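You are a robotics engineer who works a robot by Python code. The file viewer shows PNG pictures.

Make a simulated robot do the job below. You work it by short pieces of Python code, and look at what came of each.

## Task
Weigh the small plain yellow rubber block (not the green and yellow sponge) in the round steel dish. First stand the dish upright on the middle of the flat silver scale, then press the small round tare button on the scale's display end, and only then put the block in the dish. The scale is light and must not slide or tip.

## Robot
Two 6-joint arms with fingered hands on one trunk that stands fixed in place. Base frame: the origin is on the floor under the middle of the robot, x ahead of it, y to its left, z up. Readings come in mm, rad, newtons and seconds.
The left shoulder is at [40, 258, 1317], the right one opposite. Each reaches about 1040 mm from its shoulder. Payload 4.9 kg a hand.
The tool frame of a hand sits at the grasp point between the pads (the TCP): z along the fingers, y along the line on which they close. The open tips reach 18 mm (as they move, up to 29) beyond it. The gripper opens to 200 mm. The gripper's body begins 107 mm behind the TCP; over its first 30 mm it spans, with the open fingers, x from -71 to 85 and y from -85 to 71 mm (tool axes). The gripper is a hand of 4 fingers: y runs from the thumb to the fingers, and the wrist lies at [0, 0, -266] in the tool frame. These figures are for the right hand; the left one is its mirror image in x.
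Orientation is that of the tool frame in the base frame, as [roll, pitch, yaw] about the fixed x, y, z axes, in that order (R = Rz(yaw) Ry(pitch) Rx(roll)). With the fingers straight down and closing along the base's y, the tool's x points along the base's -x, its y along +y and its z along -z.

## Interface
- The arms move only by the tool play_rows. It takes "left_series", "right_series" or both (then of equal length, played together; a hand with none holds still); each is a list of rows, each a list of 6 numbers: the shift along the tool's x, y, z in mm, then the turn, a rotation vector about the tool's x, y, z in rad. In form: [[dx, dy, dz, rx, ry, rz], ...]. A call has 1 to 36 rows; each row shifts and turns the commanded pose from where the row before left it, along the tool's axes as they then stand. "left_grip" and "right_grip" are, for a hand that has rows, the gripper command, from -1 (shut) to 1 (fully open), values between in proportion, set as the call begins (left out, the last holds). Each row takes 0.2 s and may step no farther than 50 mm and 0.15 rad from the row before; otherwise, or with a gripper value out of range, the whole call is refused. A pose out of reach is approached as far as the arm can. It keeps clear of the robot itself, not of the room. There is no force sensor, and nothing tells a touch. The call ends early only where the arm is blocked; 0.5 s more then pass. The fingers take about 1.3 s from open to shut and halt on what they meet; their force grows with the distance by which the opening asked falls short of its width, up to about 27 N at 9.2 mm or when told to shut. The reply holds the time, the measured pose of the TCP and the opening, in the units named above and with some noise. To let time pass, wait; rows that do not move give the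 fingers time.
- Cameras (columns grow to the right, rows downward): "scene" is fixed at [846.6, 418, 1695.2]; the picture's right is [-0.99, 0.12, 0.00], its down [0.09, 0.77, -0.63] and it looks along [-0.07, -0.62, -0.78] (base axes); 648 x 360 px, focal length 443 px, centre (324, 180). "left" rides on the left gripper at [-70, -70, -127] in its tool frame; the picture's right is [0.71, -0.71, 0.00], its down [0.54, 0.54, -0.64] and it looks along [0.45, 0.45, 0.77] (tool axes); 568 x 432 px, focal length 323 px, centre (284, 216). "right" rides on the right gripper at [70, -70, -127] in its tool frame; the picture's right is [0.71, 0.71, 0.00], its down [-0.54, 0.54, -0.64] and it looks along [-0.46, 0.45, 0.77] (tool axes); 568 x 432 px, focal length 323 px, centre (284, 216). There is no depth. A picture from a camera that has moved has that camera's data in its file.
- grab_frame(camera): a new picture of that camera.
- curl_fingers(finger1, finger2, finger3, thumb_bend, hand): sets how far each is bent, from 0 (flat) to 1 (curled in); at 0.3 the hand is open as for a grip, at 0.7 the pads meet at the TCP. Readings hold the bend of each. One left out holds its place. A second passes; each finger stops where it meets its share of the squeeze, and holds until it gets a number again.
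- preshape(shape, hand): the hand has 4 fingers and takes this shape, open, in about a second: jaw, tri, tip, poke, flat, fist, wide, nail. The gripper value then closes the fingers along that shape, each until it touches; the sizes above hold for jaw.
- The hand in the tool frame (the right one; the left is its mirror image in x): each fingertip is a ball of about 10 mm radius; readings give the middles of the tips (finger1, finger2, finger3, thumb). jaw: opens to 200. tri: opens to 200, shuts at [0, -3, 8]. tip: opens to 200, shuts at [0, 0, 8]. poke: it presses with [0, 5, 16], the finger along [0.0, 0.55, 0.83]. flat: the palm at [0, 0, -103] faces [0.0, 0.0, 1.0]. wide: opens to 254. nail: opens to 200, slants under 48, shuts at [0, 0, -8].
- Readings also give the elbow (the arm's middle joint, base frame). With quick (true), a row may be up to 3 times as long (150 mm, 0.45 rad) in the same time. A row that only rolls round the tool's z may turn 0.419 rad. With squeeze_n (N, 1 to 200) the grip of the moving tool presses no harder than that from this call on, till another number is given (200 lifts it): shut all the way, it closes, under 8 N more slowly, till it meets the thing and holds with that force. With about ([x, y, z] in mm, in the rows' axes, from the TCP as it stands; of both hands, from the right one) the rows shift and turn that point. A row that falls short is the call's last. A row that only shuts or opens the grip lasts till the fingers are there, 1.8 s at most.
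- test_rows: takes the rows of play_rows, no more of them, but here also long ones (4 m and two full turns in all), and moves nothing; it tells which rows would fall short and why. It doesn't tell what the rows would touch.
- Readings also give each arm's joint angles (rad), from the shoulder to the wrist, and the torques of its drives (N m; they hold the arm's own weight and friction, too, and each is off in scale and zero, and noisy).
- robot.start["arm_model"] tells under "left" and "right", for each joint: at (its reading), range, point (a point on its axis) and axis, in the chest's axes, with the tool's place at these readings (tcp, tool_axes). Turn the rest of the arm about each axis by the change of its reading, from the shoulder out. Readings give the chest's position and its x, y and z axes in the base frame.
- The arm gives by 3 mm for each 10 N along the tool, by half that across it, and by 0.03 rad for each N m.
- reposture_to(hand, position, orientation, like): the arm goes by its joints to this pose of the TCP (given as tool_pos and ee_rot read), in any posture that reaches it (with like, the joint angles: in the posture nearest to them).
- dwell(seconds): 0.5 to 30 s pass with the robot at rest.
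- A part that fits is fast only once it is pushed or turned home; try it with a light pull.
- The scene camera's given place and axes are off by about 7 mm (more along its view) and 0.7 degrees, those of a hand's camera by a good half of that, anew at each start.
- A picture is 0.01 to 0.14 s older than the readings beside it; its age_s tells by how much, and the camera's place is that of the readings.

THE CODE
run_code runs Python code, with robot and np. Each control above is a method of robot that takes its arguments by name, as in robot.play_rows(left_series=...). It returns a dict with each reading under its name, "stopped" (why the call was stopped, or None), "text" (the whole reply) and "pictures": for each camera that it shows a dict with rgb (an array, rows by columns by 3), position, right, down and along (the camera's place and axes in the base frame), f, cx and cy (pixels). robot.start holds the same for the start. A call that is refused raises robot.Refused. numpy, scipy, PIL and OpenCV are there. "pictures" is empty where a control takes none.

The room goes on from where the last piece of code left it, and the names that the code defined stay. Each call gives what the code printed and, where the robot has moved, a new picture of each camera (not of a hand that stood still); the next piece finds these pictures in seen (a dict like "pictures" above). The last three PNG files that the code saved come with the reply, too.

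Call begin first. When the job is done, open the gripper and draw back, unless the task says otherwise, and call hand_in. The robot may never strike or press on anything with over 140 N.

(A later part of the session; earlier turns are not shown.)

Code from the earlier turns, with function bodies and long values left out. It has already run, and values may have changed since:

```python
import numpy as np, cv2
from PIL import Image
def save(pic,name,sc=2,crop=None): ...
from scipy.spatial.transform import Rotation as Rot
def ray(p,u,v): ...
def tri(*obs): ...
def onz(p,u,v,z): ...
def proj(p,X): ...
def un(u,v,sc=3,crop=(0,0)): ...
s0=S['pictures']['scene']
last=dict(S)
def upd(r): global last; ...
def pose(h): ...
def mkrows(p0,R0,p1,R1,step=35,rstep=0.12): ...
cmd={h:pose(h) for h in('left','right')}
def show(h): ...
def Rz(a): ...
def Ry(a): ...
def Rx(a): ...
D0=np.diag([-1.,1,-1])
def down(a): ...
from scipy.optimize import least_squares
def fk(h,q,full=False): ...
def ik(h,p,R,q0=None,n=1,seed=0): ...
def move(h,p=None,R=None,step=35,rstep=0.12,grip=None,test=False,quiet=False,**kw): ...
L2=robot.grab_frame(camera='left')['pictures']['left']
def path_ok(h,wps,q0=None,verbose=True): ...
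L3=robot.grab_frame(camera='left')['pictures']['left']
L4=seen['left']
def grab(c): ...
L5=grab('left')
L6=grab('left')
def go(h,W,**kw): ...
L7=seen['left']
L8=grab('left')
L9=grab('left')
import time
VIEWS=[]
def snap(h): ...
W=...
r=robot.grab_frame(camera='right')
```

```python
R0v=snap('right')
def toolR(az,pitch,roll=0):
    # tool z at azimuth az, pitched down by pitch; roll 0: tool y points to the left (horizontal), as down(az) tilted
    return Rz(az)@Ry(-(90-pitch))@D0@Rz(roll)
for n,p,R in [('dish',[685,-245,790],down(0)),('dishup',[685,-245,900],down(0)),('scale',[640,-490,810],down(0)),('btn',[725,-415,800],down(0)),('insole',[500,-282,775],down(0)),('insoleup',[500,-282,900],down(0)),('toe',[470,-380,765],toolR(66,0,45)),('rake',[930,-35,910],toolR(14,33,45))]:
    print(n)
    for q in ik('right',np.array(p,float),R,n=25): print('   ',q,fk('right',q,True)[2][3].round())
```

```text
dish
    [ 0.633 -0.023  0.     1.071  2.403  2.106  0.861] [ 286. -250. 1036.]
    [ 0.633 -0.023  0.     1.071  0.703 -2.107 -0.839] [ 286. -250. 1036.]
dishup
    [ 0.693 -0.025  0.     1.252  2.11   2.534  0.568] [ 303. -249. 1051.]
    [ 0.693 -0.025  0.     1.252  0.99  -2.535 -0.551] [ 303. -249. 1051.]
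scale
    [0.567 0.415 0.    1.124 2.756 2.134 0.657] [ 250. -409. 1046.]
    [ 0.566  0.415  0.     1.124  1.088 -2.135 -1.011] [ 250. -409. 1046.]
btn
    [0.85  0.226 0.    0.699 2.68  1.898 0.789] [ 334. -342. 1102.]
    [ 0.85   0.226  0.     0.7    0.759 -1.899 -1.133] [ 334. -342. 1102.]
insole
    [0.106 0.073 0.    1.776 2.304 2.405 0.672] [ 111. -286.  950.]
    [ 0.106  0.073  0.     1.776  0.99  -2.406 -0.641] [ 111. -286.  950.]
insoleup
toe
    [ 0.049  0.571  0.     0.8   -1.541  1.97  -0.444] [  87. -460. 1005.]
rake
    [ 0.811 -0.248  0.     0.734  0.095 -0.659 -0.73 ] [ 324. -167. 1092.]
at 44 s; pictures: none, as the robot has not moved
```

```python
def eul(R): return [float(x) for x in Rot.from_matrix(R).as_euler('xyz')]
def repo(h,p,R,like):
    r=upd(robot.reposture_to(hand=h,position=[float(x) for x in p],orientation=eul(R),like=[float(x) for x in like]))
    cmd[h]=(np.array(p,float),R);show(h);return r
def grip(h,g,**kw):
    r=upd(robot.play_rows(**{h+'_series':[[0]*6],h+'_grip':g},**kw));print(h,'gap',r[h+'_finger_gap'],'tips',r[h+'_fingertips'],'bend',r[h+'_bend']);return r
upd(robot.preshape(shape='jaw',hand='right'));grip('right',-0.6)
Rv=Rz(-20)@Ry(-22)@down(0)
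sol=ik('right',np.array([560,-480,1020.]),Rv,n=25);print(sol)
q=[s for s in sol if s[5]<0 and s[1]<1][0]
r=repo('right',[560,-480,1020],Rv,q)
print(r['text'])
```

```text
right gap 39.2 tips [[25.5, 0.4, 7.5], [-0.1, 25.8, 7.1], [-25.4, 0.1, 6.4], [-0.1, -29.1, 7.6]] bend [0.64, 0.64, 0.64, 0.62]
[array([-0.449,  2.212,  0.   ,  2.01 , -1.821,  0.784,  2.484]), array([ 0.213,  0.931,  0.   ,  2.01 ,  1.547, -2.148, -0.167]), array([-0.449,  2.212,  0.   ,  2.01 ,  1.729, -0.784, -0.25 ])]
right t 54.8 pos [559.6, -480.2, 1020.2] rot [3.141, 0.385, 2.79] gap 38.9 q [-0.447, 2.206, 0.0, 2.011, 1.726, -0.791, -0.243] elbow [164.6, -559.0, 1500.4] stopped None
time: 54.8
left_tool_pos: [586.5, 400.8, 1179.6]
left_ee_rot: [-2.732, 0.792, -2.19]
left_finger_gap: 253.6
left_shape: wide
left_bend: [0.11, 0.11, 0.11, 0.0]
left_fingertips: [[-137.7, -0.5, -8.9], [-0.6, 137.1, -9.1], [137.9, -0.2, -8.8], [0.1, -137.2, -12.5]]
left_joint angles: [0.398, 0.51, 0.0, 2.325, 1.115, -2.452, -2.859]
left_joint torques: [16.6, 8.63, 0.31, 5.38, -0.74, 0.04, -0.3]
left_elbow: [195.3, 441.1, 1028.6]
right_tool_pos: [559.6, -480.2, 1020.2]
right_ee_rot: [3.141, 0.385, 2.79]
right_finger_gap: 38.9
right_shape: jaw
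right_bend: [0.62, 0.62, 0.62, 0.62]
right_fingertips: [[28.8, -0.5, 8.3], [-0.5, 29.0, 8.5], [-29.0, 0.3, 8.1], [0.2, -30.0, 7.6]]
right_joint angles: [-0.447, 2.206, 0.0, 2.011, 1.726, -0.791, -0.243]
right_joint torques: [25.97, 15.05, -0.02, -1.83, -0.16, 0.28, 0.13]
right_elbow: [164.6, -559.0, 1500.4]
chest position: [-0.7, -0.2, 1316.9]
chest axes: [[1.0, 0.0, -0.0001], [0.0, 1.0, -0.0001], [0.0001, 0.0001, 1.0]]
at 55 s; pictures: scene, right
```

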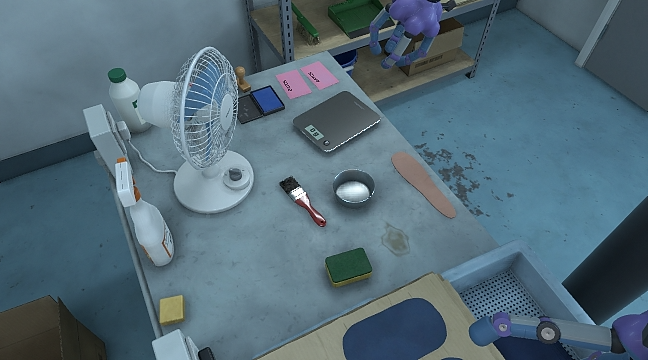

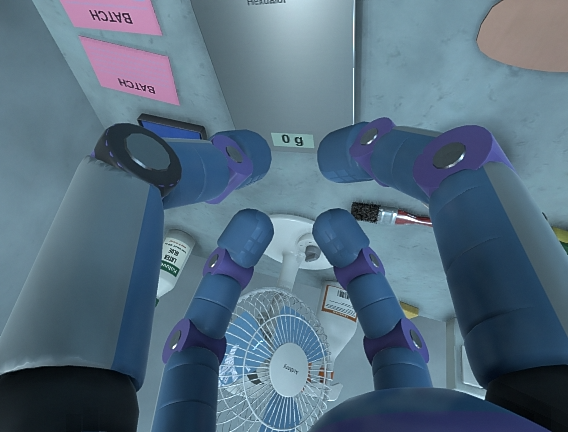

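```python
Rv=Ry(-25)@down(0)
P=np.array([600,-330,1020.])
sol=ik('right',P,Rv,n=25);print(sol)
q=[s for s in sol if s[5]<0 and s[1]<1][0]
q0=np.array(last['right_joint angles'])
for t in np.linspace(0,1,9): 
    p_,R_=fk('right',q0+(q-q0)*t);print(p_.round(),R_[:,2].round(2))
r=repo('right',P,Rv,q)
```

```text
[array([0.353, 0.332, 0.   , 2.047, 2.498, 2.518, 0.733]), array([ 0.353,  0.332,  0.   ,  2.048,  1.354, -2.518, -0.411])]
[ 559. -481. 1019.] [ 0.35 -0.13 -0.93]
[ 543. -508. 1017.] [ 0.34 -0.14 -0.93]
[ 532. -520. 1007.] [ 0.34 -0.13 -0.93]
[ 528. -516.  994.] [ 0.34 -0.11 -0.93]
[ 531. -499.  982.] [ 0.34 -0.09 -0.93]
[ 542. -470.  976.] [ 0.35 -0.07 -0.93]
[ 559. -430.  978.] [ 0.37 -0.04 -0.93]
[ 580. -383.  992.] [ 0.39 -0.02 -0.92]
[ 600. -330. 1020.] [ 0.42  0.   -0.91]
right t 61.1 pos [586.3, -363.7, 1004.3] rot [3.083, 0.444, 3.084] gap 38.9 q [-0.595, 2.58, 0.0, 2.061, 1.583, -0.281, -0.311] elbow [244.7, -455.0, 1562.7] stopped None
at 61 s; pictures: scene, right
```

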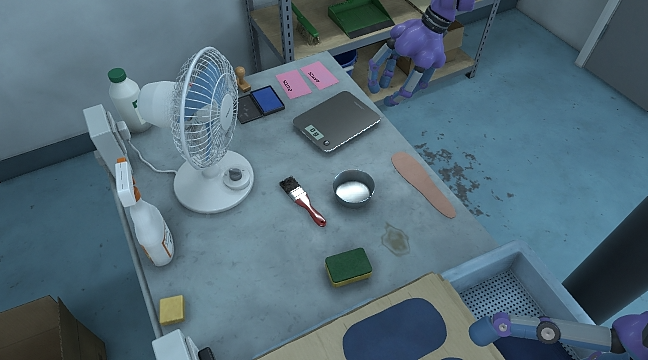

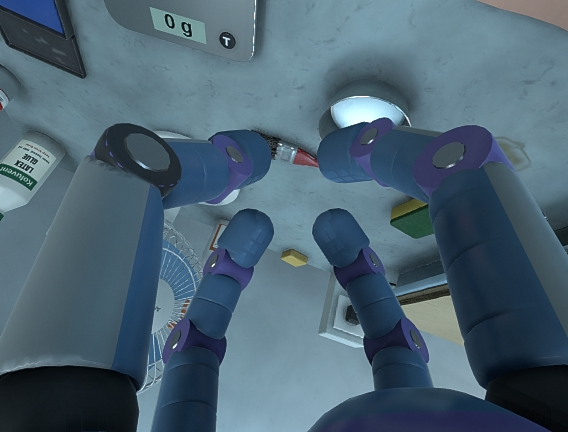

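```python
print(r['text'])
cmd['right']=pose('right')
move('right',[600,-330,1020],Rv,test=True)
move('right',[685,-245,850],down(0),test=True)
```

```text
time: 61.1
left_tool_pos: [586.4, 400.6, 1179.6]
left_ee_rot: [-2.732, 0.792, -2.19]
left_finger_gap: 253.6
left_shape: wide
left_bend: [0.11, 0.11, 0.11, 0.0]
left_fingertips: [[-137.7, -0.5, -8.9], [-0.6, 137.1, -9.1], [137.9, -0.2, -8.8], [0.1, -137.2, -12.5]]
left_joint angles: [0.398, 0.51, 0.0, 2.325, 1.115, -2.45, -2.859]
left_joint torques: [16.29, 8.47, 0.26, 5.48, -0.72, -0.03, -0.21]
left_elbow: [195.3, 441.1, 1028.6]
right_tool_pos: [586.3, -363.7, 1004.3]
right_ee_rot: [3.083, 0.444, 3.084]
right_finger_gap: 38.9
right_shape: jaw
right_bend: [0.62, 0.62, 0.62, 0.62]
right_fingertips: [[28.8, -0.5, 8.3], [-0.5, 29.0, 8.5], [-29.0, 0.3, 8.1], [0.2, -30.0, 7.6]]
right_joint angles: [-0.595, 2.58, 0.0, 2.061, 1.583, -0.281, -0.311]
right_joint torques: [30.66, 7.7, 0.03, -3.38, -0.1, 0.24, 0.15]
right_elbow: [244.7, -455.0, 1562.7]
chest position: [-0.8, -0.4, 1316.9]
chest axes: [[1.0, 0.0, 0.0], [0.0, 1.0, 0.0], [0.0, 0.0, 1.0]]
every row is in reach
right fingertips at the last pose, as now bent (base frame): [[590.0, -297.0, 1015.0], [615.0, -266.0, 1025.0], [642.0, -294.0, 1039.0], [617.0, -325.0, 1028.0]]
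every row is in reach
right fingertips at the last pose, as now bent (base frame): [[664.0, -218.0, 851.0], [692.0, -188.0, 849.0], [722.0, -216.0, 850.0], [694.0, -247.0, 852.0]]
at 61 s; pictures: scene
```

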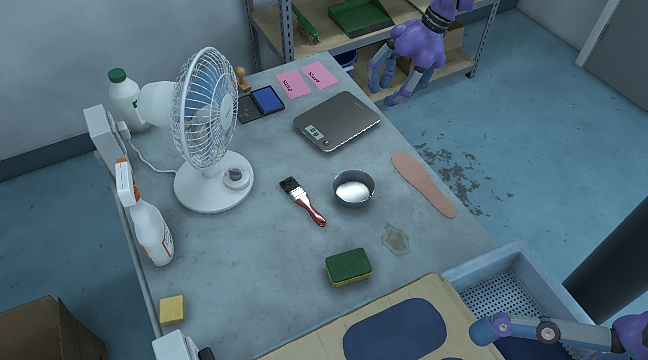

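```python
print(fk('right',last['right_joint angles'])[0])
r=upd(robot.dwell(seconds=1));show('right')
r=upd(robot.play_rows(right_series=[[0]*6]));show('right');print([l for l in r['text'].split('\n') if 'hand' in l or 'allow' in l])
```

```text
[ 586.577 -364.13  1004.218]
right t 62.1 pos [586.3, -363.7, 1004.3] rot [3.083, 0.444, 3.084] gap 38.9 q [-0.595, 2.58, 0.0, 2.061, 1.583, -0.281, -0.311] elbow [244.7, -455.0, 1562.7] stopped None
right t 62.9 pos [586.3, -363.7, 1004.3] rot [3.083, 0.444, 3.084] gap 38.9 q [-0.595, 2.58, 0.0, 2.061, 1.583, -0.281, -0.311] elbow [244.7, -455.0, 1562.7] stopped stopped in row 1 (right hand): the arm was blocked; the commanded pose is now the measured one
["right joints allow a turn about the tool's z of: [0.0, 0.0]", 'stopped in row 1 (right hand): the arm was blocked; the commanded pose is now the measured one']
at 63 s; pictures: scene
```

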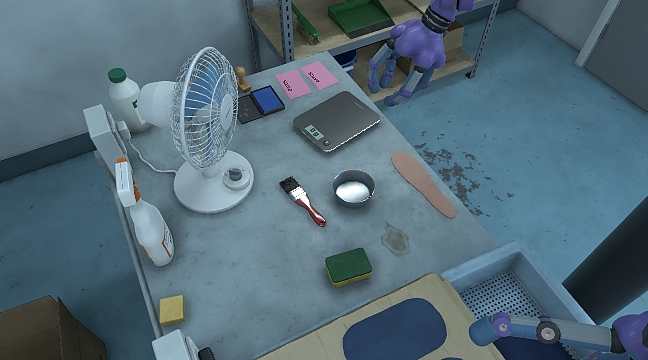

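```python
cmd['right']=pose('right')
def wristpos(h,q):
    P,R=fk(h,q);return P-266*R[:,2]
for q2 in (1.3,1.45,1.57,1.7,1.85):
    q=np.array([-0.2,q2,0,1.9,1.6,-1.5,-0.2]);print(q2,wristpos('right',q).round(1))
qs=np.array([-0.15,1.57,0,1.9,1.6,-1.5,-0.2]);Ps,Rs=fk('right',qs);print(Ps,Rs[:,2])
path_ok('right',[(Ps,Rs)])
move('right',Ps,Rs,test=True)
```

```text
1.3 [ 436.  -524.1 1161.4]
1.45 [ 444.1 -532.1 1201.1]
1.57 [ 450.6 -534.1 1233.5]
1.7 [ 457.7 -531.7 1268.5]
1.85 [ 465.7 -523.3 1308.1]
[ 527.057 -602.709 1007.65 ] [ 0.274 -0.258 -0.927]
[ 527.057 -602.709 1007.65 ] [-0.152  1.573  0.     1.9    1.6   -1.497 -0.2  ] worst 0 elbow [  72. -632. 1313.]
every row is in reach
right fingertips at the last pose, as now bent (base frame): [[506.0, -591.0, 989.0], [545.0, -580.0, 997.0], [554.0, -617.0, 1010.0], [515.0, -630.0, 1002.0]]
at 63 s; pictures: scene
```

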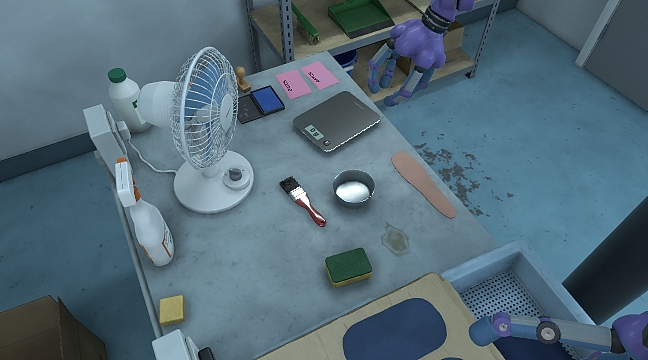

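```python
move('right',Ps,Rs)
try:
    move('right',Ps+[0,-4,0],Rs,step=2)
except RuntimeError: pass
```

```text
right t 65.5 pos [527.7, -601.6, 1006.2] rot [-3.05, 0.375, 2.637] gap 38.9 q [-0.168, 1.592, 0.0, 1.899, 1.602, -1.471, -0.201] elbow [73.6, -630.8, 1321.3] stopped None
right t 66.4 pos [529.5, -604.6, 1007.1] rot [-3.05, 0.375, 2.636] gap 38.9 q [-0.157, 1.576, 0.0, 1.892, 1.6, -1.484, -0.209] elbow [71.8, -630.5, 1314.4] stopped None
at 66 s; pictures: scene, right
```

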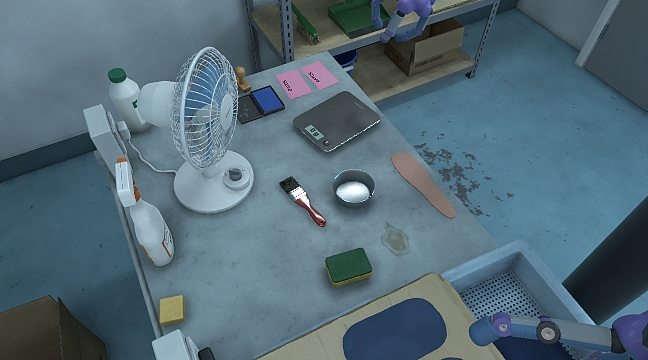

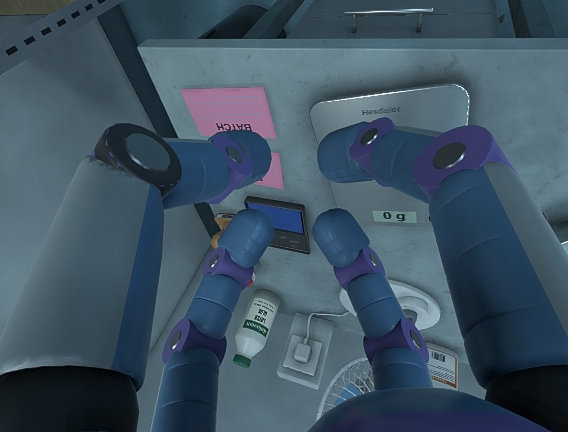

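```python
qt=np.array([0.15,1.1,0,1.9,1.6,-1.95,-0.2]);Pt,Rt=fk('right',qt);print(Pt,Rt[:,2])
r=repo('right',Pt,Rt,qt)
```

```text
[ 553.659 -534.844 1004.635] [ 0.303 -0.116 -0.946]
right t 68.5 pos [553.9, -533.8, 1005.3] rot [3.108, 0.331, 2.673] gap 38.9 q [0.143, 1.11, 0.0, 1.904, 1.599, -1.937, -0.199] elbow [96.1, -592.7, 1154.7] stopped None
at 68 s; pictures: scene, right
```

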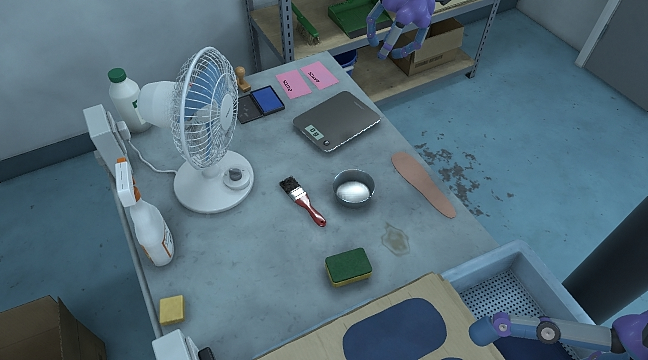

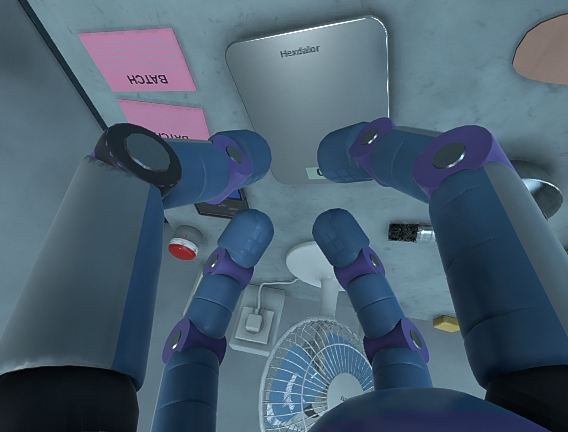

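```python
print('fan hub',tri((L5,*un(1168,960)),(L6,*un(1155,1078)),(s0,*un(683,338))))
print('spray top',tri((L5,*un(1362,655)),(L6,*un(1427,655))))
upd(robot.preshape(shape='wide',hand='right'))
W=[([560,-480,1000],Ry(-25)@down(-20)),([520,-350,1000],Ry(-30)@down(50)),([540,-280,1000],Ry(-30)@down(120)),([650,-470,1000],Ry(-25)@down(120)),([670,-280,1000],Ry(-25)@down(115)),([600,-300,1000],Ry(-25)@down(0)),([600,-230,1000],Ry(-25)@down(-90)),([600,-200,1000],Ry(-28)@down(-160))]
if path_ok('right',W)<1.5:
    for p,R in W:
        move('right',p,R,rstep=0.145,quiet=True);upd(robot.dwell(seconds=0.5));v=snap('right');v['pose']=pose('right')
def sheet(vs,name,cols=3):
    ims=[np.asarray(v['rgb']) for v in vs]
    while len(ims)%cols: ims.append(np.zeros_like(ims[0]))
    Image.fromarray(np.vstack([np.hstack(ims[i:i+cols]) for i in range(0,len(ims),cols)]).astype(np.uint8)).save(name)
sheet(VIEWS,'a.png')
```

```text
fan hub (array([ 971.7, -340. , 1019.1]), [0.2, 3.9, 3.7])
spray top (array([1193.1, -187.3, 1016.7]), [0.9, 0.9])
[ 560. -480. 1000.] [ 0.011  1.222  0.     2.005  1.549 -1.58  -0.335] worst 0 elbow [  73. -609. 1190.]
[ 520. -350. 1000.] [ 0.005  0.802  0.     2.316  1.325 -1.977 -1.285] worst 0 elbow [  73. -527. 1058.]
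[ 540. -280. 1000.] [ 0.13   0.161  0.     2.291  1.081 -2.42  -2.629] worst 0 elbow [ 119. -318.  956.]
[ 650. -470. 1000.] [ 0.397  0.678  0.     1.743  1.369 -2.048 -2.869] worst 0 elbow [ 182. -493. 1062.]
[ 670. -280. 1000.] [ 0.475  0.071  0.     1.823  0.962 -2.369 -2.672] worst 0 elbow [ 239. -285. 1001.]
[ 600. -300. 1000.] [ 0.324  0.191  0.     2.05   1.187 -2.5   -0.493] worst 0 elbow [ 187. -329.  980.]
[ 600. -230. 1000.] [ 0.326 -0.131  0.     2.053  0.861 -2.521  0.936] worst 0 elbow [ 189. -210.  977.]
[ 600. -200. 1000.] [ 0.28  -0.284  0.     2.079  0.585 -2.35   1.954] worst 0 elbow [ 170. -154.  982.]
STOPPED None ["right hand out of reach, approached as far as the arm can: row 3 (row 3: the arm would meet the robot's body; short by 2.0 mm and 0.07 rad)"]
right t 88.6 pos [599.7, -222.6, 1001.7] rot [2.717, -0.143, 1.271] gap 253.8 q [0.318, -0.164, 0.0, 2.061, 0.81, -2.494, 1.23] elbow [185.3, -199.5, 975.7] stopped None
Traceback (most recent call last):
  File "code25", line 8, in <module>
    move('right',p,R,rstep=0.145,quiet=True);upd(robot.dwell(seconds=0.5));v=snap('right');v['pose']=pose('right')
    ~~~~^^^^^^^^^^^^^^^^^^^^^^^^^^^^^^^^^^^^
  File "code5", line 43, in move
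    print('STOPPED',r['stopped'],bad);cmd[h]=pose(h);show(h);raise RuntimeError('short')
                                                             ^^^^^^^^^^^^^^^^^^^^^^^^^^^
RuntimeError: short
at 89 s; pictures: scene, right
```

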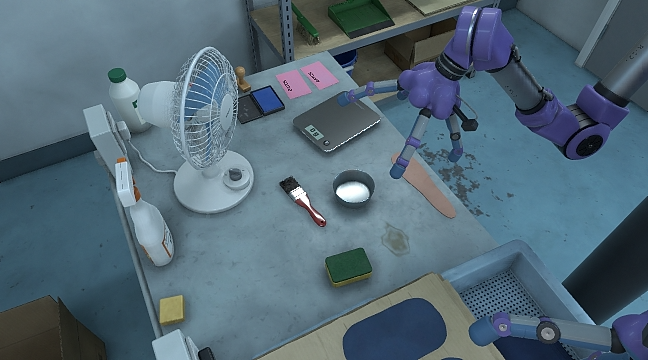

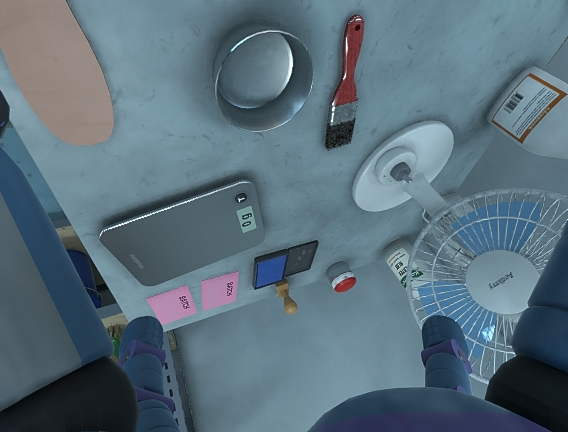

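```python
v=snap('right');v['pose']=pose('right')
def sheet(vs,name,cols=3):
    ims=[np.asarray(v['rgb']) for v in vs]
    while len(ims)%cols: ims.append(np.zeros_like(ims[0]))
    Image.fromarray(np.vstack([np.hstack(ims[i:i+cols]) for i in range(0,len(ims),cols)]).astype(np.uint8)).save(name)
sheet(VIEWS,'a.png');print(len(VIEWS))
```

```text
9
at 89 s; pictures: a.png
```

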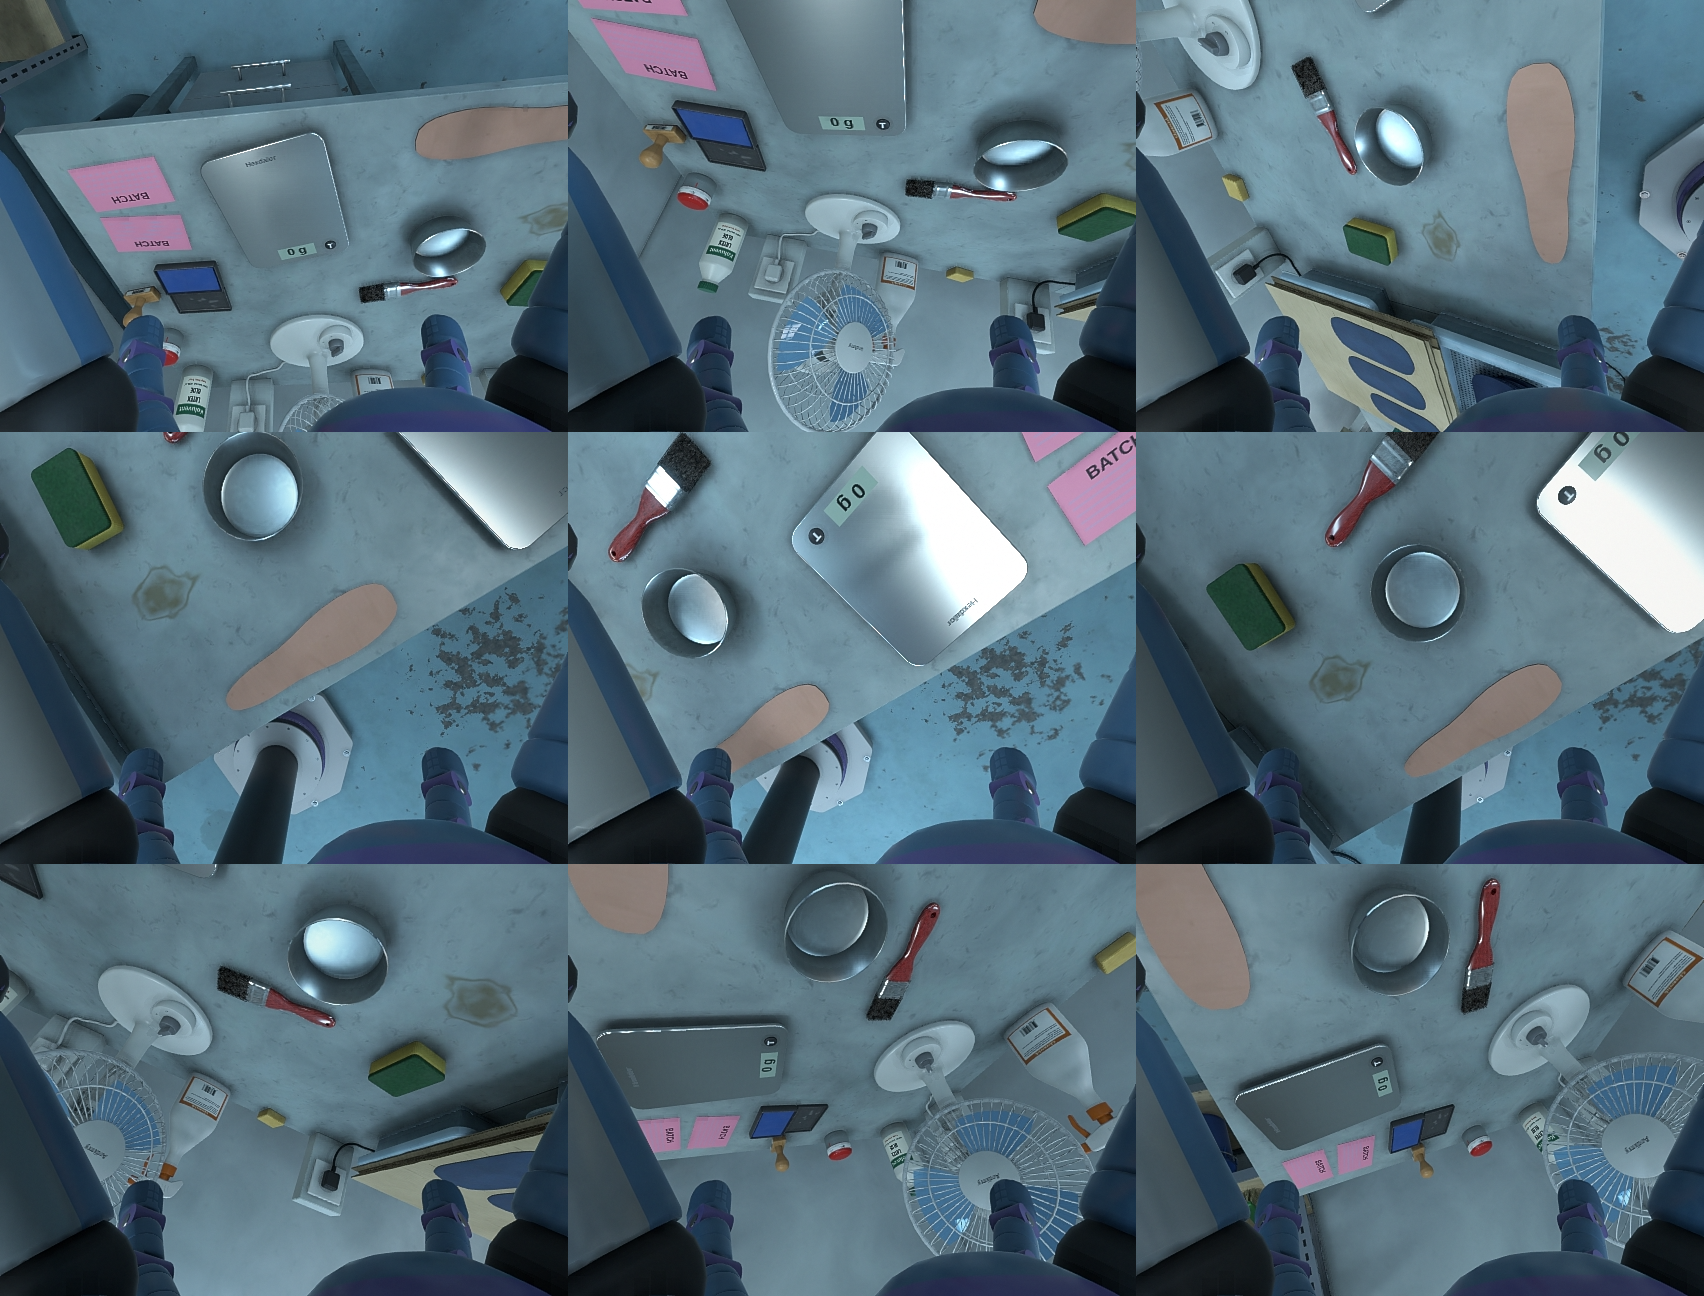

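```python
for v in (L2,L4,L5,L6,L8): v['h']='left'
s0['h']='scene'
CAL={'left':np.zeros(6),'right':np.zeros(6),'scene':np.zeros(6)}
def cal(p,c=None,h=None):
    h=h or p.get('h');c=CAL[h] if c is None else c
    Rc=np.array([p['right'],p['down'],p['along']],float).T
    U,_,Vt=np.linalg.svd(Rc);Rc=U@Vt
    R2=Rc@Rot.from_rotvec(c[3:6]).as_matrix()
    q=dict(p);q['position']=np.array(p['position'],float)+Rc@c[:3];q['right'],q['down'],q['along']=R2.T;return q
def projN(p,X):
    d=np.asarray(X,float)-p['position'];z=d@p['along']
    return np.stack([p['cx']+p['f']*(d@p['right'])/z,p['cy']+p['f']*(d@p['down'])/z],-1)
def ortho(p,z,xr=(350,1250),yr=(-800,250),res=1.0):
    # image: rows = x descending, cols = y descending (as the robot sees it)
    xs=np.arange(xr[1],xr[0],-res);ys=np.arange(yr[1],yr[0],-res)
    X,Y=np.meshgrid(xs,ys,indexing='ij');P=np.stack([X,Y,np.full_like(X,z)],-1)
    uv=projN(p,P).astype(np.float32);ok=((P-p['position'])@p['along'])>0
    uv[~ok]=-100
    return cv2.remap(np.asarray(p['rgb']).astype(np.uint8),uv[...,0],uv[...,1],cv2.INTER_CUBIC),uv
ALL=VIEWS+[L2,L4,L5,L6,L8,s0]
def bp(im):
    g=cv2.cvtColor(im,cv2.COLOR_RGB2GRAY).astype(np.float32);return cv2.GaussianBlur(g,(0,0),1.2)-cv2.GaussianBlur(g,(0,0),6)
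def matches(ALL,z,sr=18,th=0.6,hw=22):
    O=[ortho(cal(v),z) for v in ALL];G=[bp(o[0]) for o in O];M=[]
    val=[(o[1][...,0]>3)&(o[1][...,1]>3)&(o[1][...,0]<v['rgb'].shape[1]-4)&(o[1][...,1]<v['rgb'].shape[0]-4) for o,v in zip(O,ALL)]
    for i in range(len(ALL)):
        for j in range(i+1,len(ALL)):
            for r_ in range(45,855,25):
                for c_ in range(45,1005,25):
                    if not(val[i][r_-hw,c_-hw] and val[i][r_+hw,c_+hw] and val[i][r_-hw,c_+hw] and val[i][r_+hw,c_-hw] and val[j][r_,c_]):continue
                    T=G[i][r_-hw:r_+hw+1,c_-hw:c_+hw+1]
                    if np.abs(T).max()>25 or T.std()<0.6: continue
                    Wn=G[j][r_-hw-sr:r_+hw+sr+1,c_-hw-sr:c_+hw+sr+1]
                    res=cv2.matchTemplate(Wn,T,cv2.TM_CCOEFF_NORMED);_,mx,_,(x,y)=cv2.minMaxLoc(res)
                    if mx<th or x in(0,2*sr) or y in (0,2*sr):continue
                    dx=.5*(res[y,x-1]-res[y,x+1])/(res[y,x-1]-2*mx+res[y,x+1]);dy=.5*(res[y-1,x]-res[y+1,x])/(res[y-1,x]-2*mx+res[y+1,x])
                    X=np.array([1250-r_,250-c_,z]);X2=np.array([1250-(r_+y+dy-sr),250-(c_+x+dx-sr),z])
                    M.append((i,j,*projN(cal(ALL[i]),X),*projN(cal(ALL[j]),X2),mx))
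    return np.array(M)
t=time.time();M=matches(ALL,765);print(len(M),time.time()-t)
def onzN(p,uv,z):
    d=p['along']+np.outer((uv[:,0]-p['cx'])/p['f'],p['right'])+np.outer((uv[:,1]-p['cy'])/p['f'],p['down'])
    return p['position']+d*((z-p['position'][2])/d[:,2])[:,None]
def fit(ALL,M,z0=765):
    def f(x,full=False):
        C={'left':x[0:6],'right':x[6:12],'scene':x[12:18]};z=x[18]
        A=np.zeros((len(M),3));B=A.copy()
        for k,v in enumerate(ALL):
            cv=cal(v,C[v['h']]+np.r_[0,0,0,x[19+3*k:22+3*k]])
            m=M[:,0]==k
            if m.any():A[m]=onzN(cv,M[m,2:4],z)
            m=M[:,1]==k
            if m.any():B[m]=onzN(cv,M[m,4:6],z)
        e=(A-B)[:,:2]
        if full:return e
        e=e/np.sqrt(np.sqrt(1+(e**2).sum(1,keepdims=True)/1.0))
        return np.r_[e.ravel(),x[0:3]/2,x[3:6]/.004,x[6:9]/2,x[9:12]/.004,x[12:15]/6,x[15:18]/.008,x[19:]/0.0007]
    x0=np.r_[CAL['left'],CAL['right'],CAL['scene'],z0,np.zeros(3*len(ALL))]
    s=least_squares(f,x0,x_scale=np.r_[[1,1,1,.002,.002,.002]*3,1,[.001]*3*len(ALL)],loss='soft_l1',max_nfev=40)
    e=np.linalg.norm(f(s.x,True),axis=1);print('median',np.median(e),'inl',(e<2).mean());return s.x,e
x,e=fit(ALL,M);print(x[:18].reshape(3,6)*[1,1,1,57.3,57.3,57.3],x[18]);print(x[19:].reshape(-1,3)*57.3)
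```

```text
10560 111.9762327671051
median 0.6398446041804653 inl 0.7823863636363636
[[  0.344  -0.297  -7.785   0.193  -0.301  -0.461]
 [ -4.819   0.669  -2.992  -0.097  -0.096   0.096]
 [ 15.252  15.98  -17.304   0.052   0.027   0.467]] 764.5898958691125
[[ 0.011 -0.025  0.021]
 [ 0.07   0.006  0.061]
 [-0.043 -0.063 -0.116]
 [-0.059  0.071 -0.058]
 [-0.126  0.084 -0.124]
 [-0.2   -0.035 -0.05 ]
 [ 0.037  0.019  0.051]
 [ 0.05  -0.044  0.026]
 [ 0.065  0.015  0.104]
 [ 0.141  0.103 -0.013]
 [-0.284 -0.055 -0.055]
 [ 0.06  -0.043 -0.039]
 [ 0.011  0.144  0.042]
 [-0.126 -0.023  0.119]
 [ 0.     0.     0.003]]
at 89 s; pictures: none, as the robot has not moved
```

```python
CAL={'left':x[0:6].copy(),'right':x[6:12].copy(),'scene':x[12:18].copy()};ZT=float(x[18])
def omap(p,z,xr,yr,res,name=None,g=50):
    im,_=ortho(cal(p),z,xr,yr,res);im=im.copy()
    for X in np.arange(np.ceil(xr[0]/g)*g,xr[1],g):
        r_=int(round((xr[1]-X)/res));cv2.line(im,(0,r_),(12,r_),(255,255,0),1);cv2.putText(im,str(int(X)),(14,r_+4),0,0.45,(255,255,0),1)
        for Y in np.arange(np.ceil(yr[0]/g)*g,yr[1],g):
            c_=int(round((yr[1]-Y)/res));cv2.drawMarker(im,(c_,r_),(255,255,0),cv2.MARKER_CROSS,7,1)
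    for Y in np.arange(np.ceil(yr[0]/g)*g,yr[1],g):
        c_=int(round((yr[1]-Y)/res));cv2.putText(im,str(int(Y)),(c_-15,14),0,0.45,(255,255,0),1)
    if name: Image.fromarray(im).save(name)
    return im
omap(VIEWS[3],ZT+2,(330,830),(-600,50),0.5,'a.png')
omap(VIEWS[4],ZT+20,(480,900),(-650,-130),0.4,'b.png')
omap(L6,ZT+18,(900,1250),(-200,200),0.3,'c.png')
```

```text
at 89 s; pictures: a.png, b.png, c.png
```

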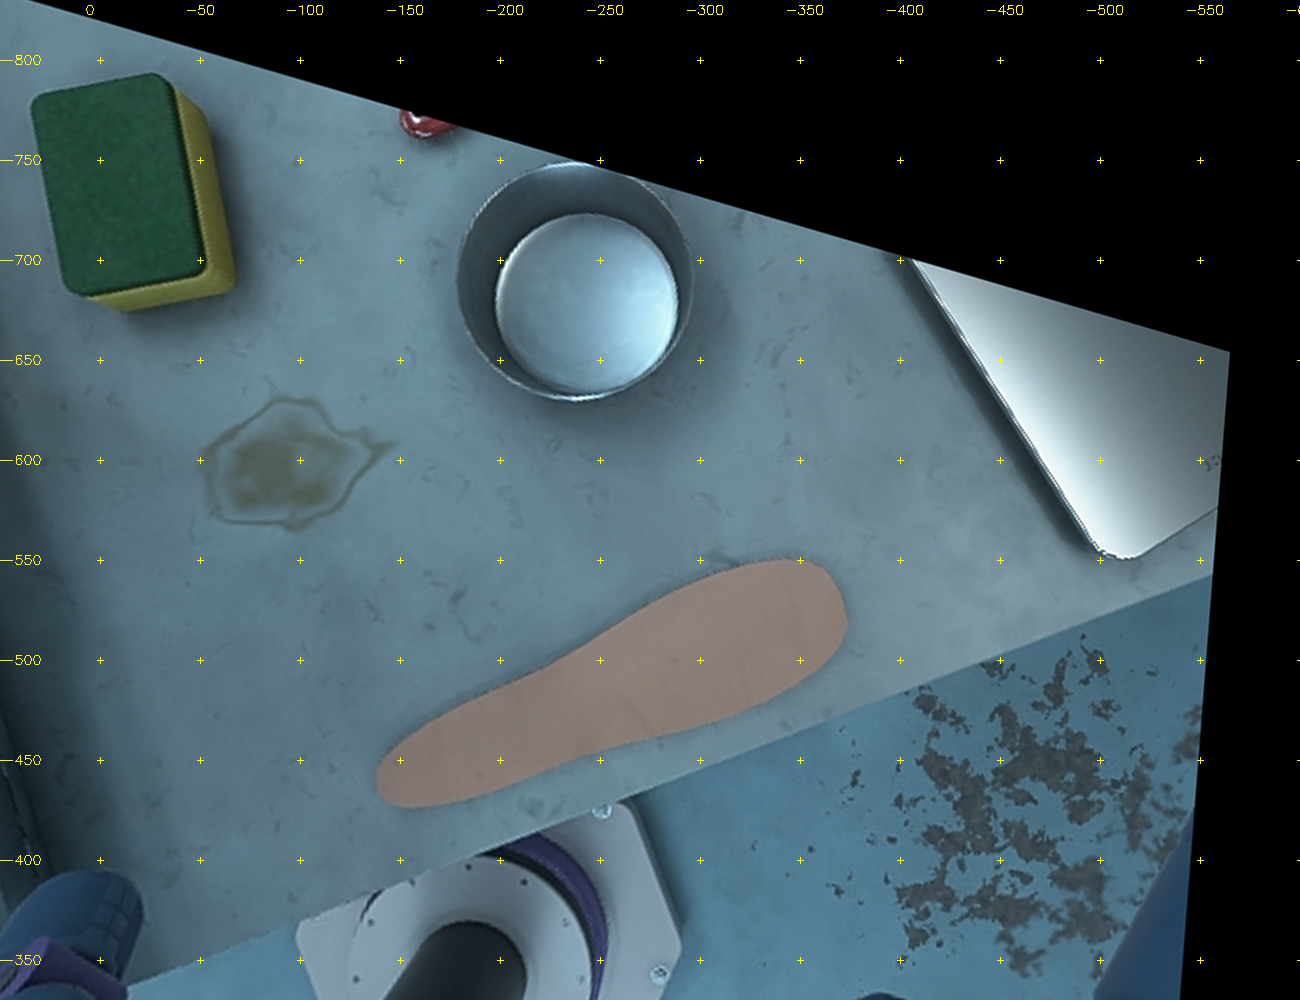

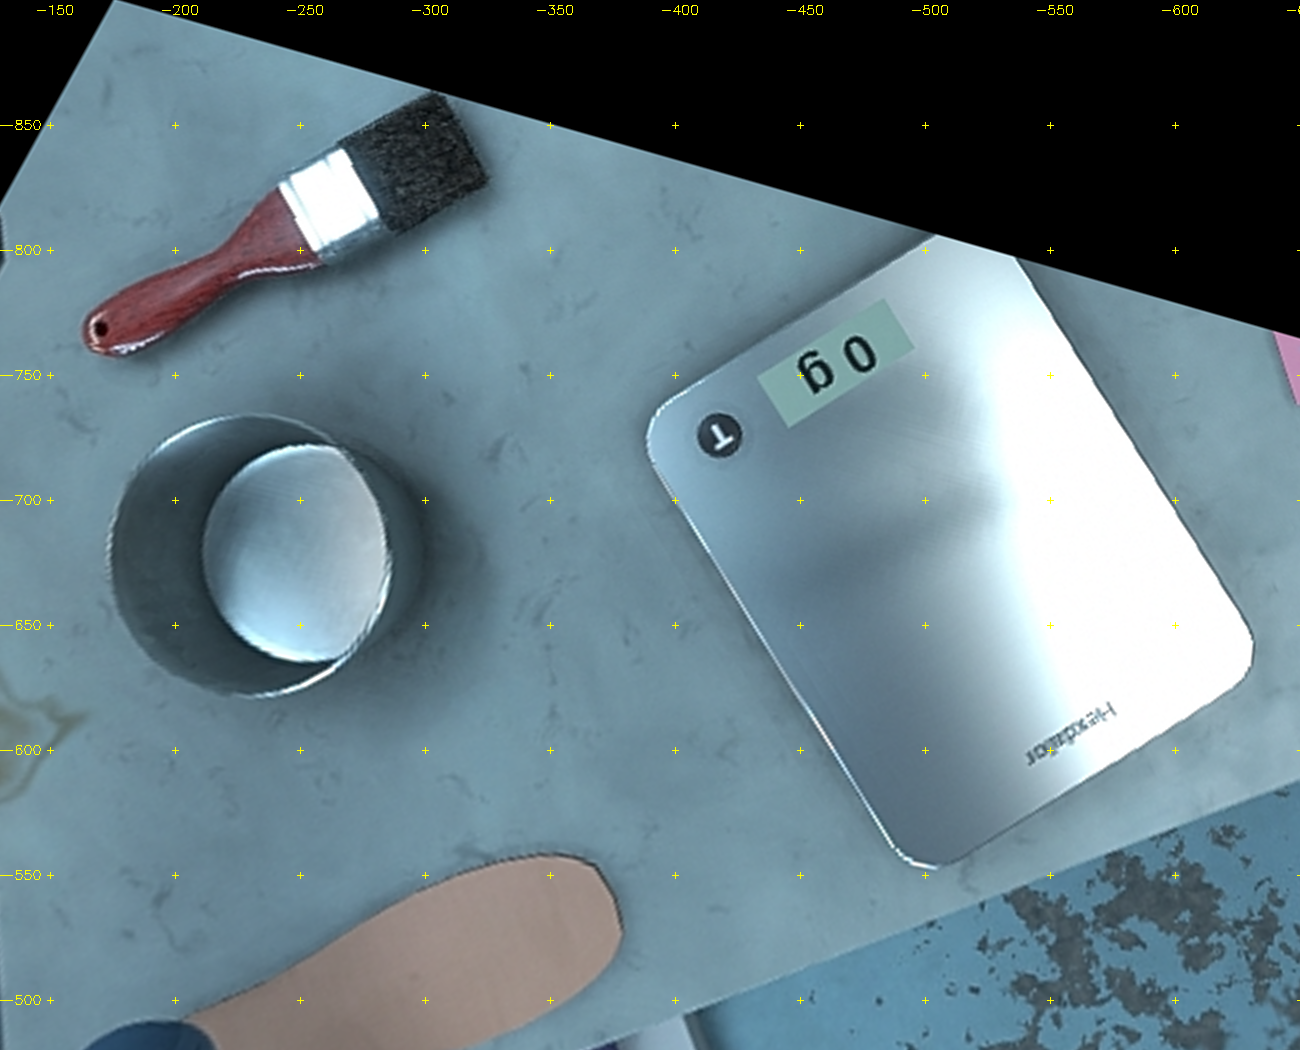

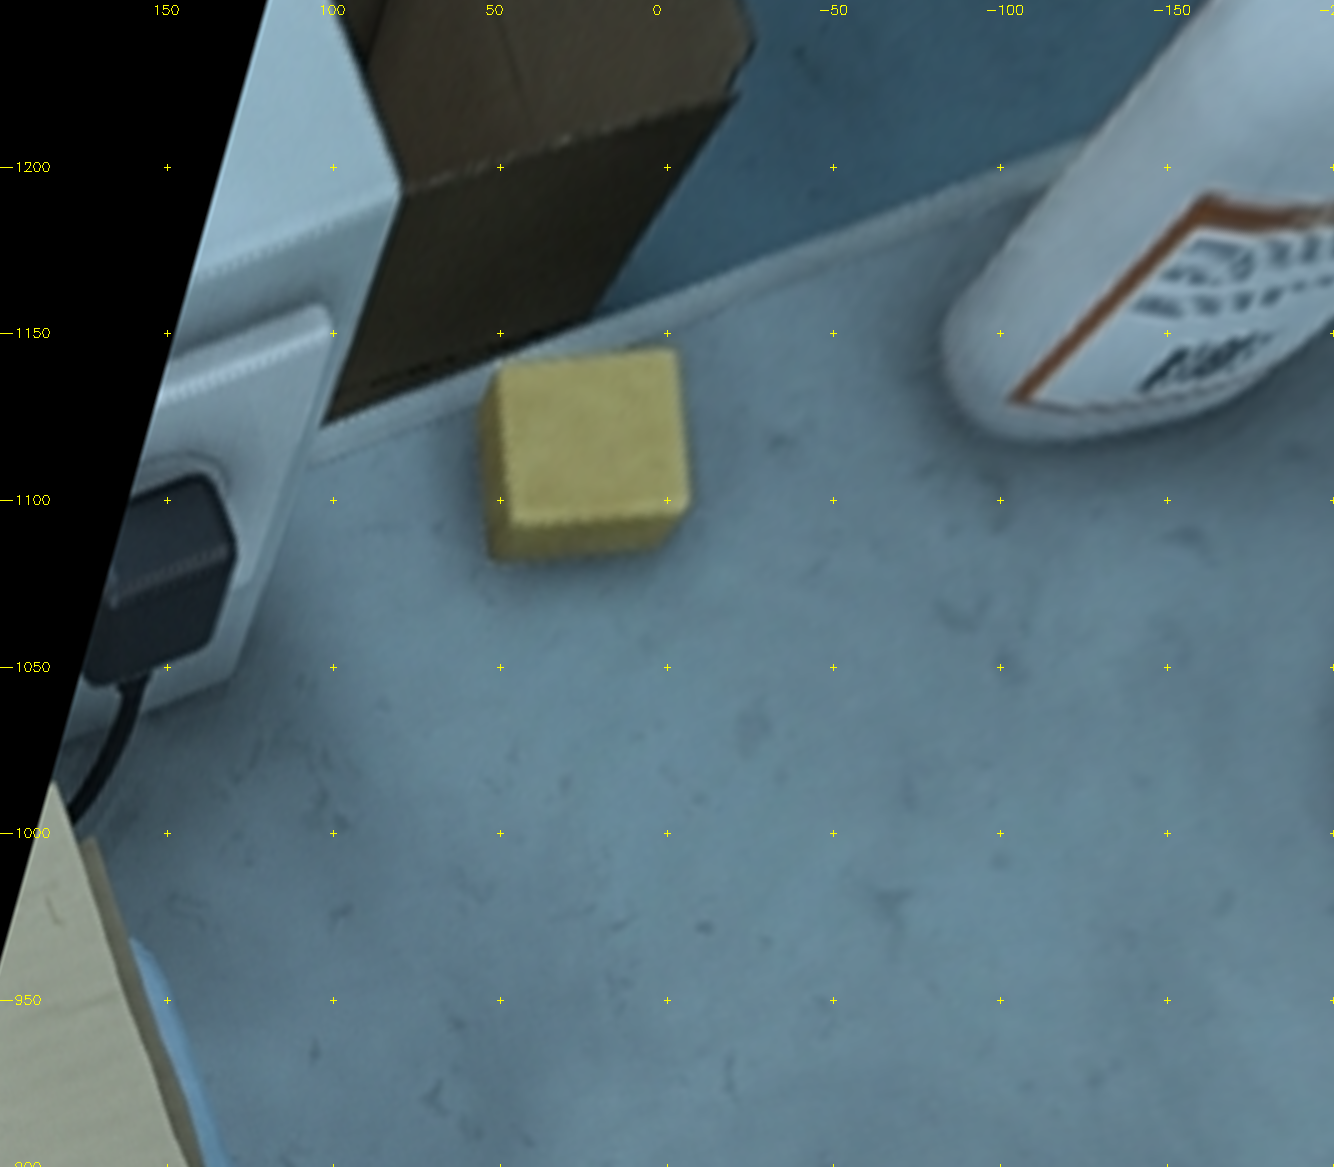

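```python
upd(robot.preshape(shape='nail',hand='right'))
print(last['right_fingertips'],last['right_bend'])
W=[([560,-260,950],Ry(-22)@down(-69)),([480,-245,840],Ry(-5)@down(-69))]
path_ok('right',W)
go('right',W)
grip('right',-0.35)
v=snap('right');save(v,'a.png',3)
```

```text
[[145.5, -0.3, -13.3], [-0.3, 111.3, 8.2], [-144.9, -0.6, -12.8], [0.3, -109.6, 7.9]] [0.0, 0.29, 0.0, 0.01]
[ 560. -260.  950.] [ 0.189  0.008  0.     2.109  0.969 -2.469  0.598] worst 0 elbow [ 142. -261.  957.]
[ 480. -245.  840.] [ 0.05  -0.058  0.     2.012  1.    -2.599  0.669] worst 0 elbow [  91. -237.  946.]
right t 92.4 pos [481.7, -245.5, 837.3] rot [3.048, 0.031, 1.936] gap 199.4 q [0.044, -0.054, 0.0, 2.012, 0.986, -2.569, 0.649] elbow [90.1, -237.6, 947.2] stopped None
right gap 64.7 tips [[142.8, -0.3, -11.0], [-0.1, 33.6, 1.2], [-144.2, -0.1, -11.4], [-0.6, -38.3, 2.3]] bend [0.0, 0.62, 0.0, 0.55]
at 95 s; pictures: scene, right, a.png
```

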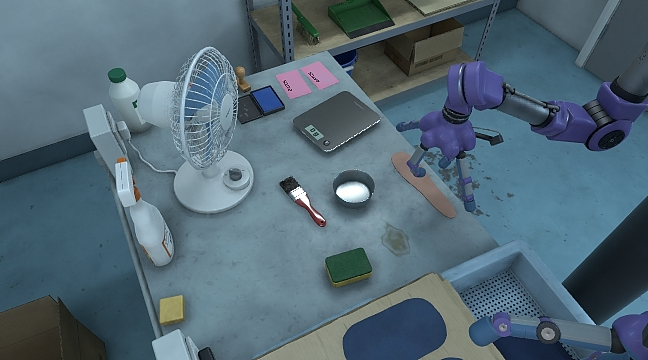

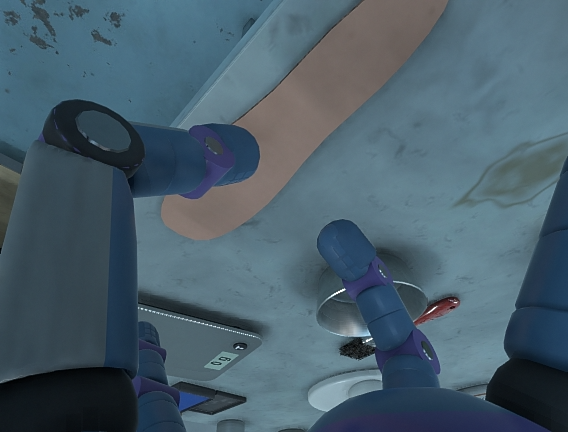

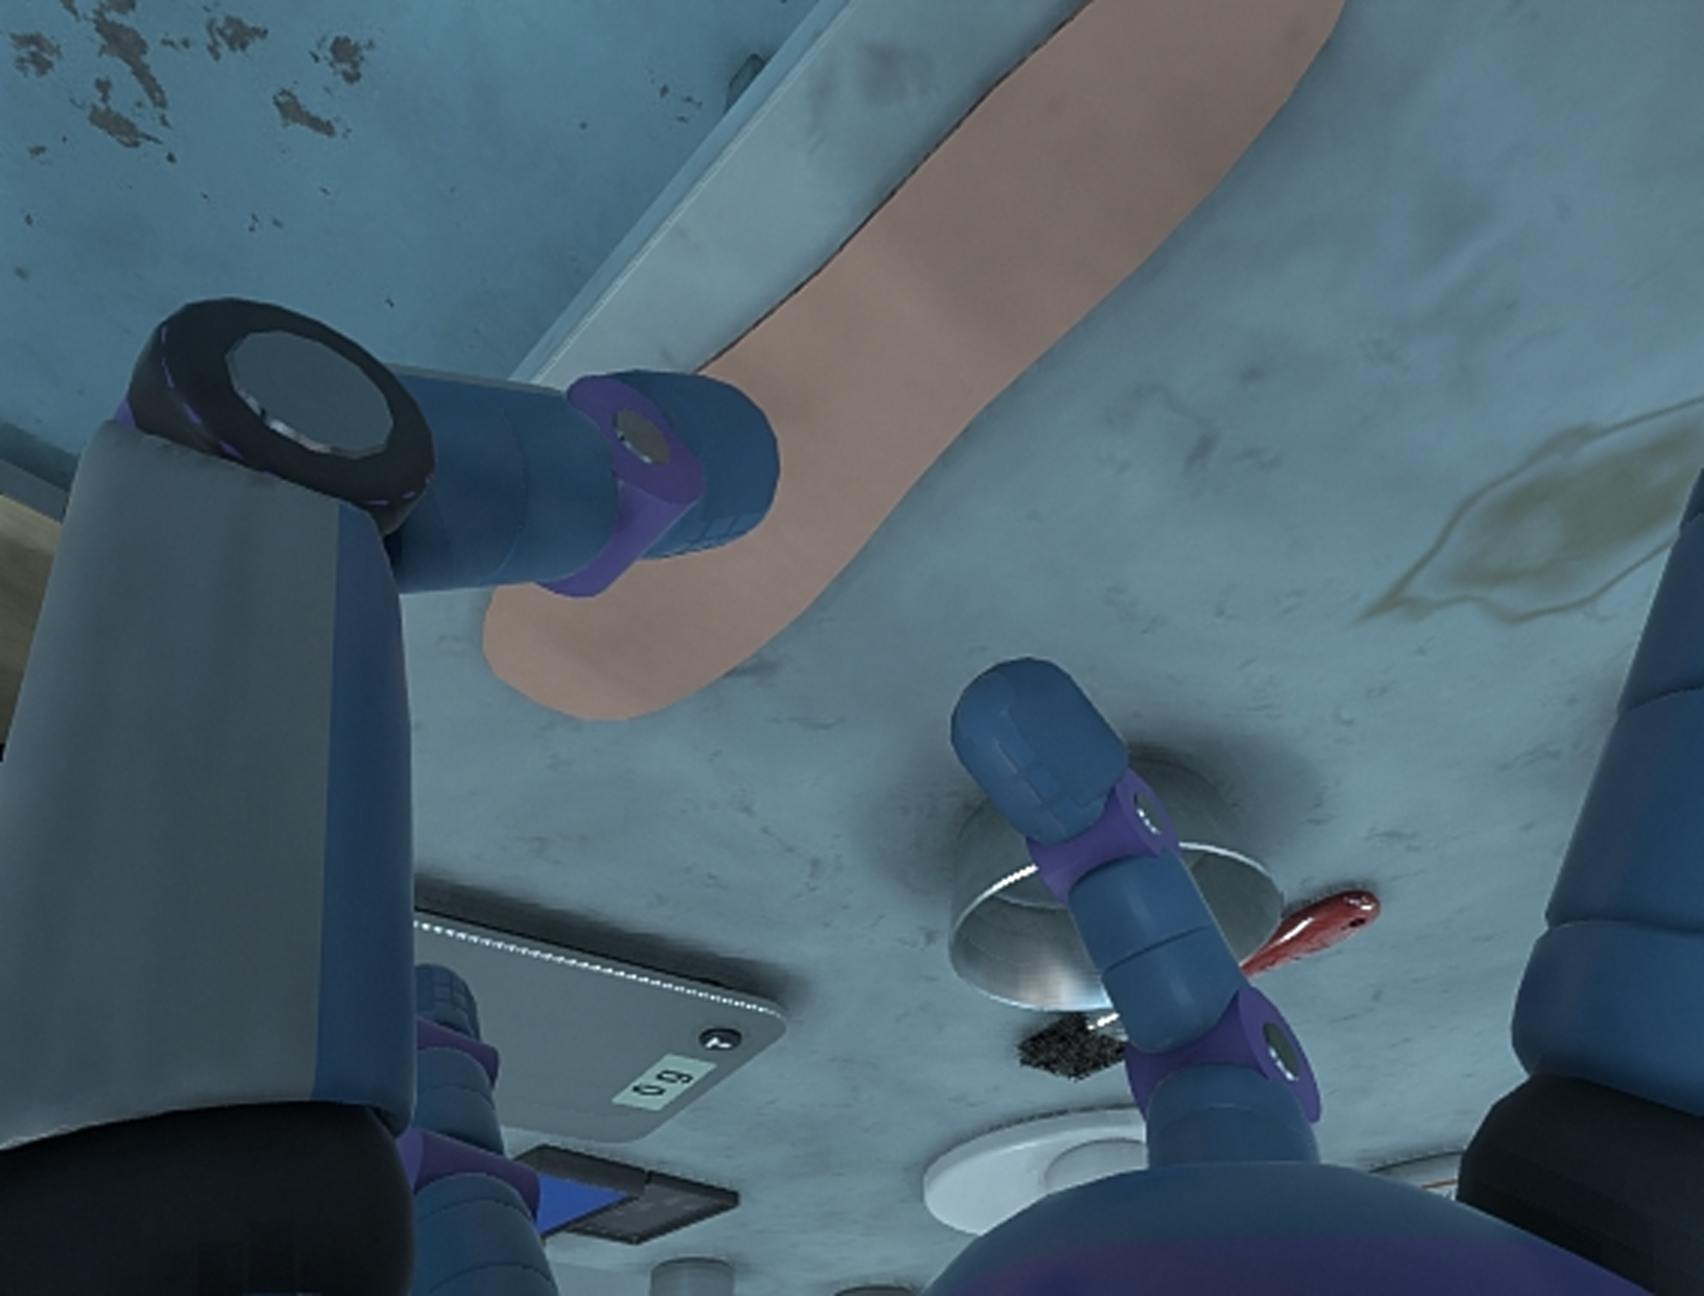

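```python
cmd['left']=pose('left')
def testW(h,W):
    p0,R0=cmd[h];rows=[]
    for p1,R1 in W:
        p1=np.array(p1,float);rows.append([*map(float,R0.T@(p1-p0)),*map(float,Rot.from_matrix(R0.T@R1).as_rotvec())]);p0,R0=p1,R1
    t=robot.test_rows(**{h+'_series':rows})['text'];print(t.split('\n')[0]);return t
for pitch in (28,34,37,40):
    R=toolR(-12.3,pitch,45);tip=np.array([1155,20,778.]);P=tip-248*R[:,2]
    print(pitch,P.round(),np.linalg.norm(P-266*R[:,2]-[39,258,1317]).round(),ik('left',P,R,n=8))
    testW('left',[([700,250,1100],toolR(-12.3,50,45)),(P,R)])
```

```text
28 [941.  67. 894.] 749.0 [array([ 0.798, -0.202,  0.   ,  0.677,  0.107, -0.472,  0.761])]
left hand would fall short: row 1, 2 (row 1: joint 6 at its end (1 is at the shoulder); short by 192.0 mm and 1.553 rad; another posture of the arm reaches the last pose)
34 [954.  64. 917.] 758.0 [array([ 0.923, -0.204,  0.   ,  0.575,  0.106, -0.617,  0.858])]
left hand would fall short: row 1, 2 (row 1: joint 6 at its end (1 is at the shoulder); short by 192.0 mm and 1.553 rad; another posture of the arm reaches the last pose)
37 [961.  62. 927.] 766.0 [array([ 1.02 , -0.203,  0.   ,  0.455,  0.109, -0.651,  0.893])]
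left hand would fall short: row 1, 2 (row 1: joint 6 at its end (1 is at the shoulder); short by 192.0 mm and 1.553 rad; another posture of the arm reaches the last pose)
40 [969.  60. 937.] 776.0 []
left hand would fall short: row 1, 2 (row 1: joint 6 at its end (1 is at the shoulder); short by 192.0 mm and 1.553 rad; no clear posture reaches the last pose from here)
at 95 s; pictures: scene
```

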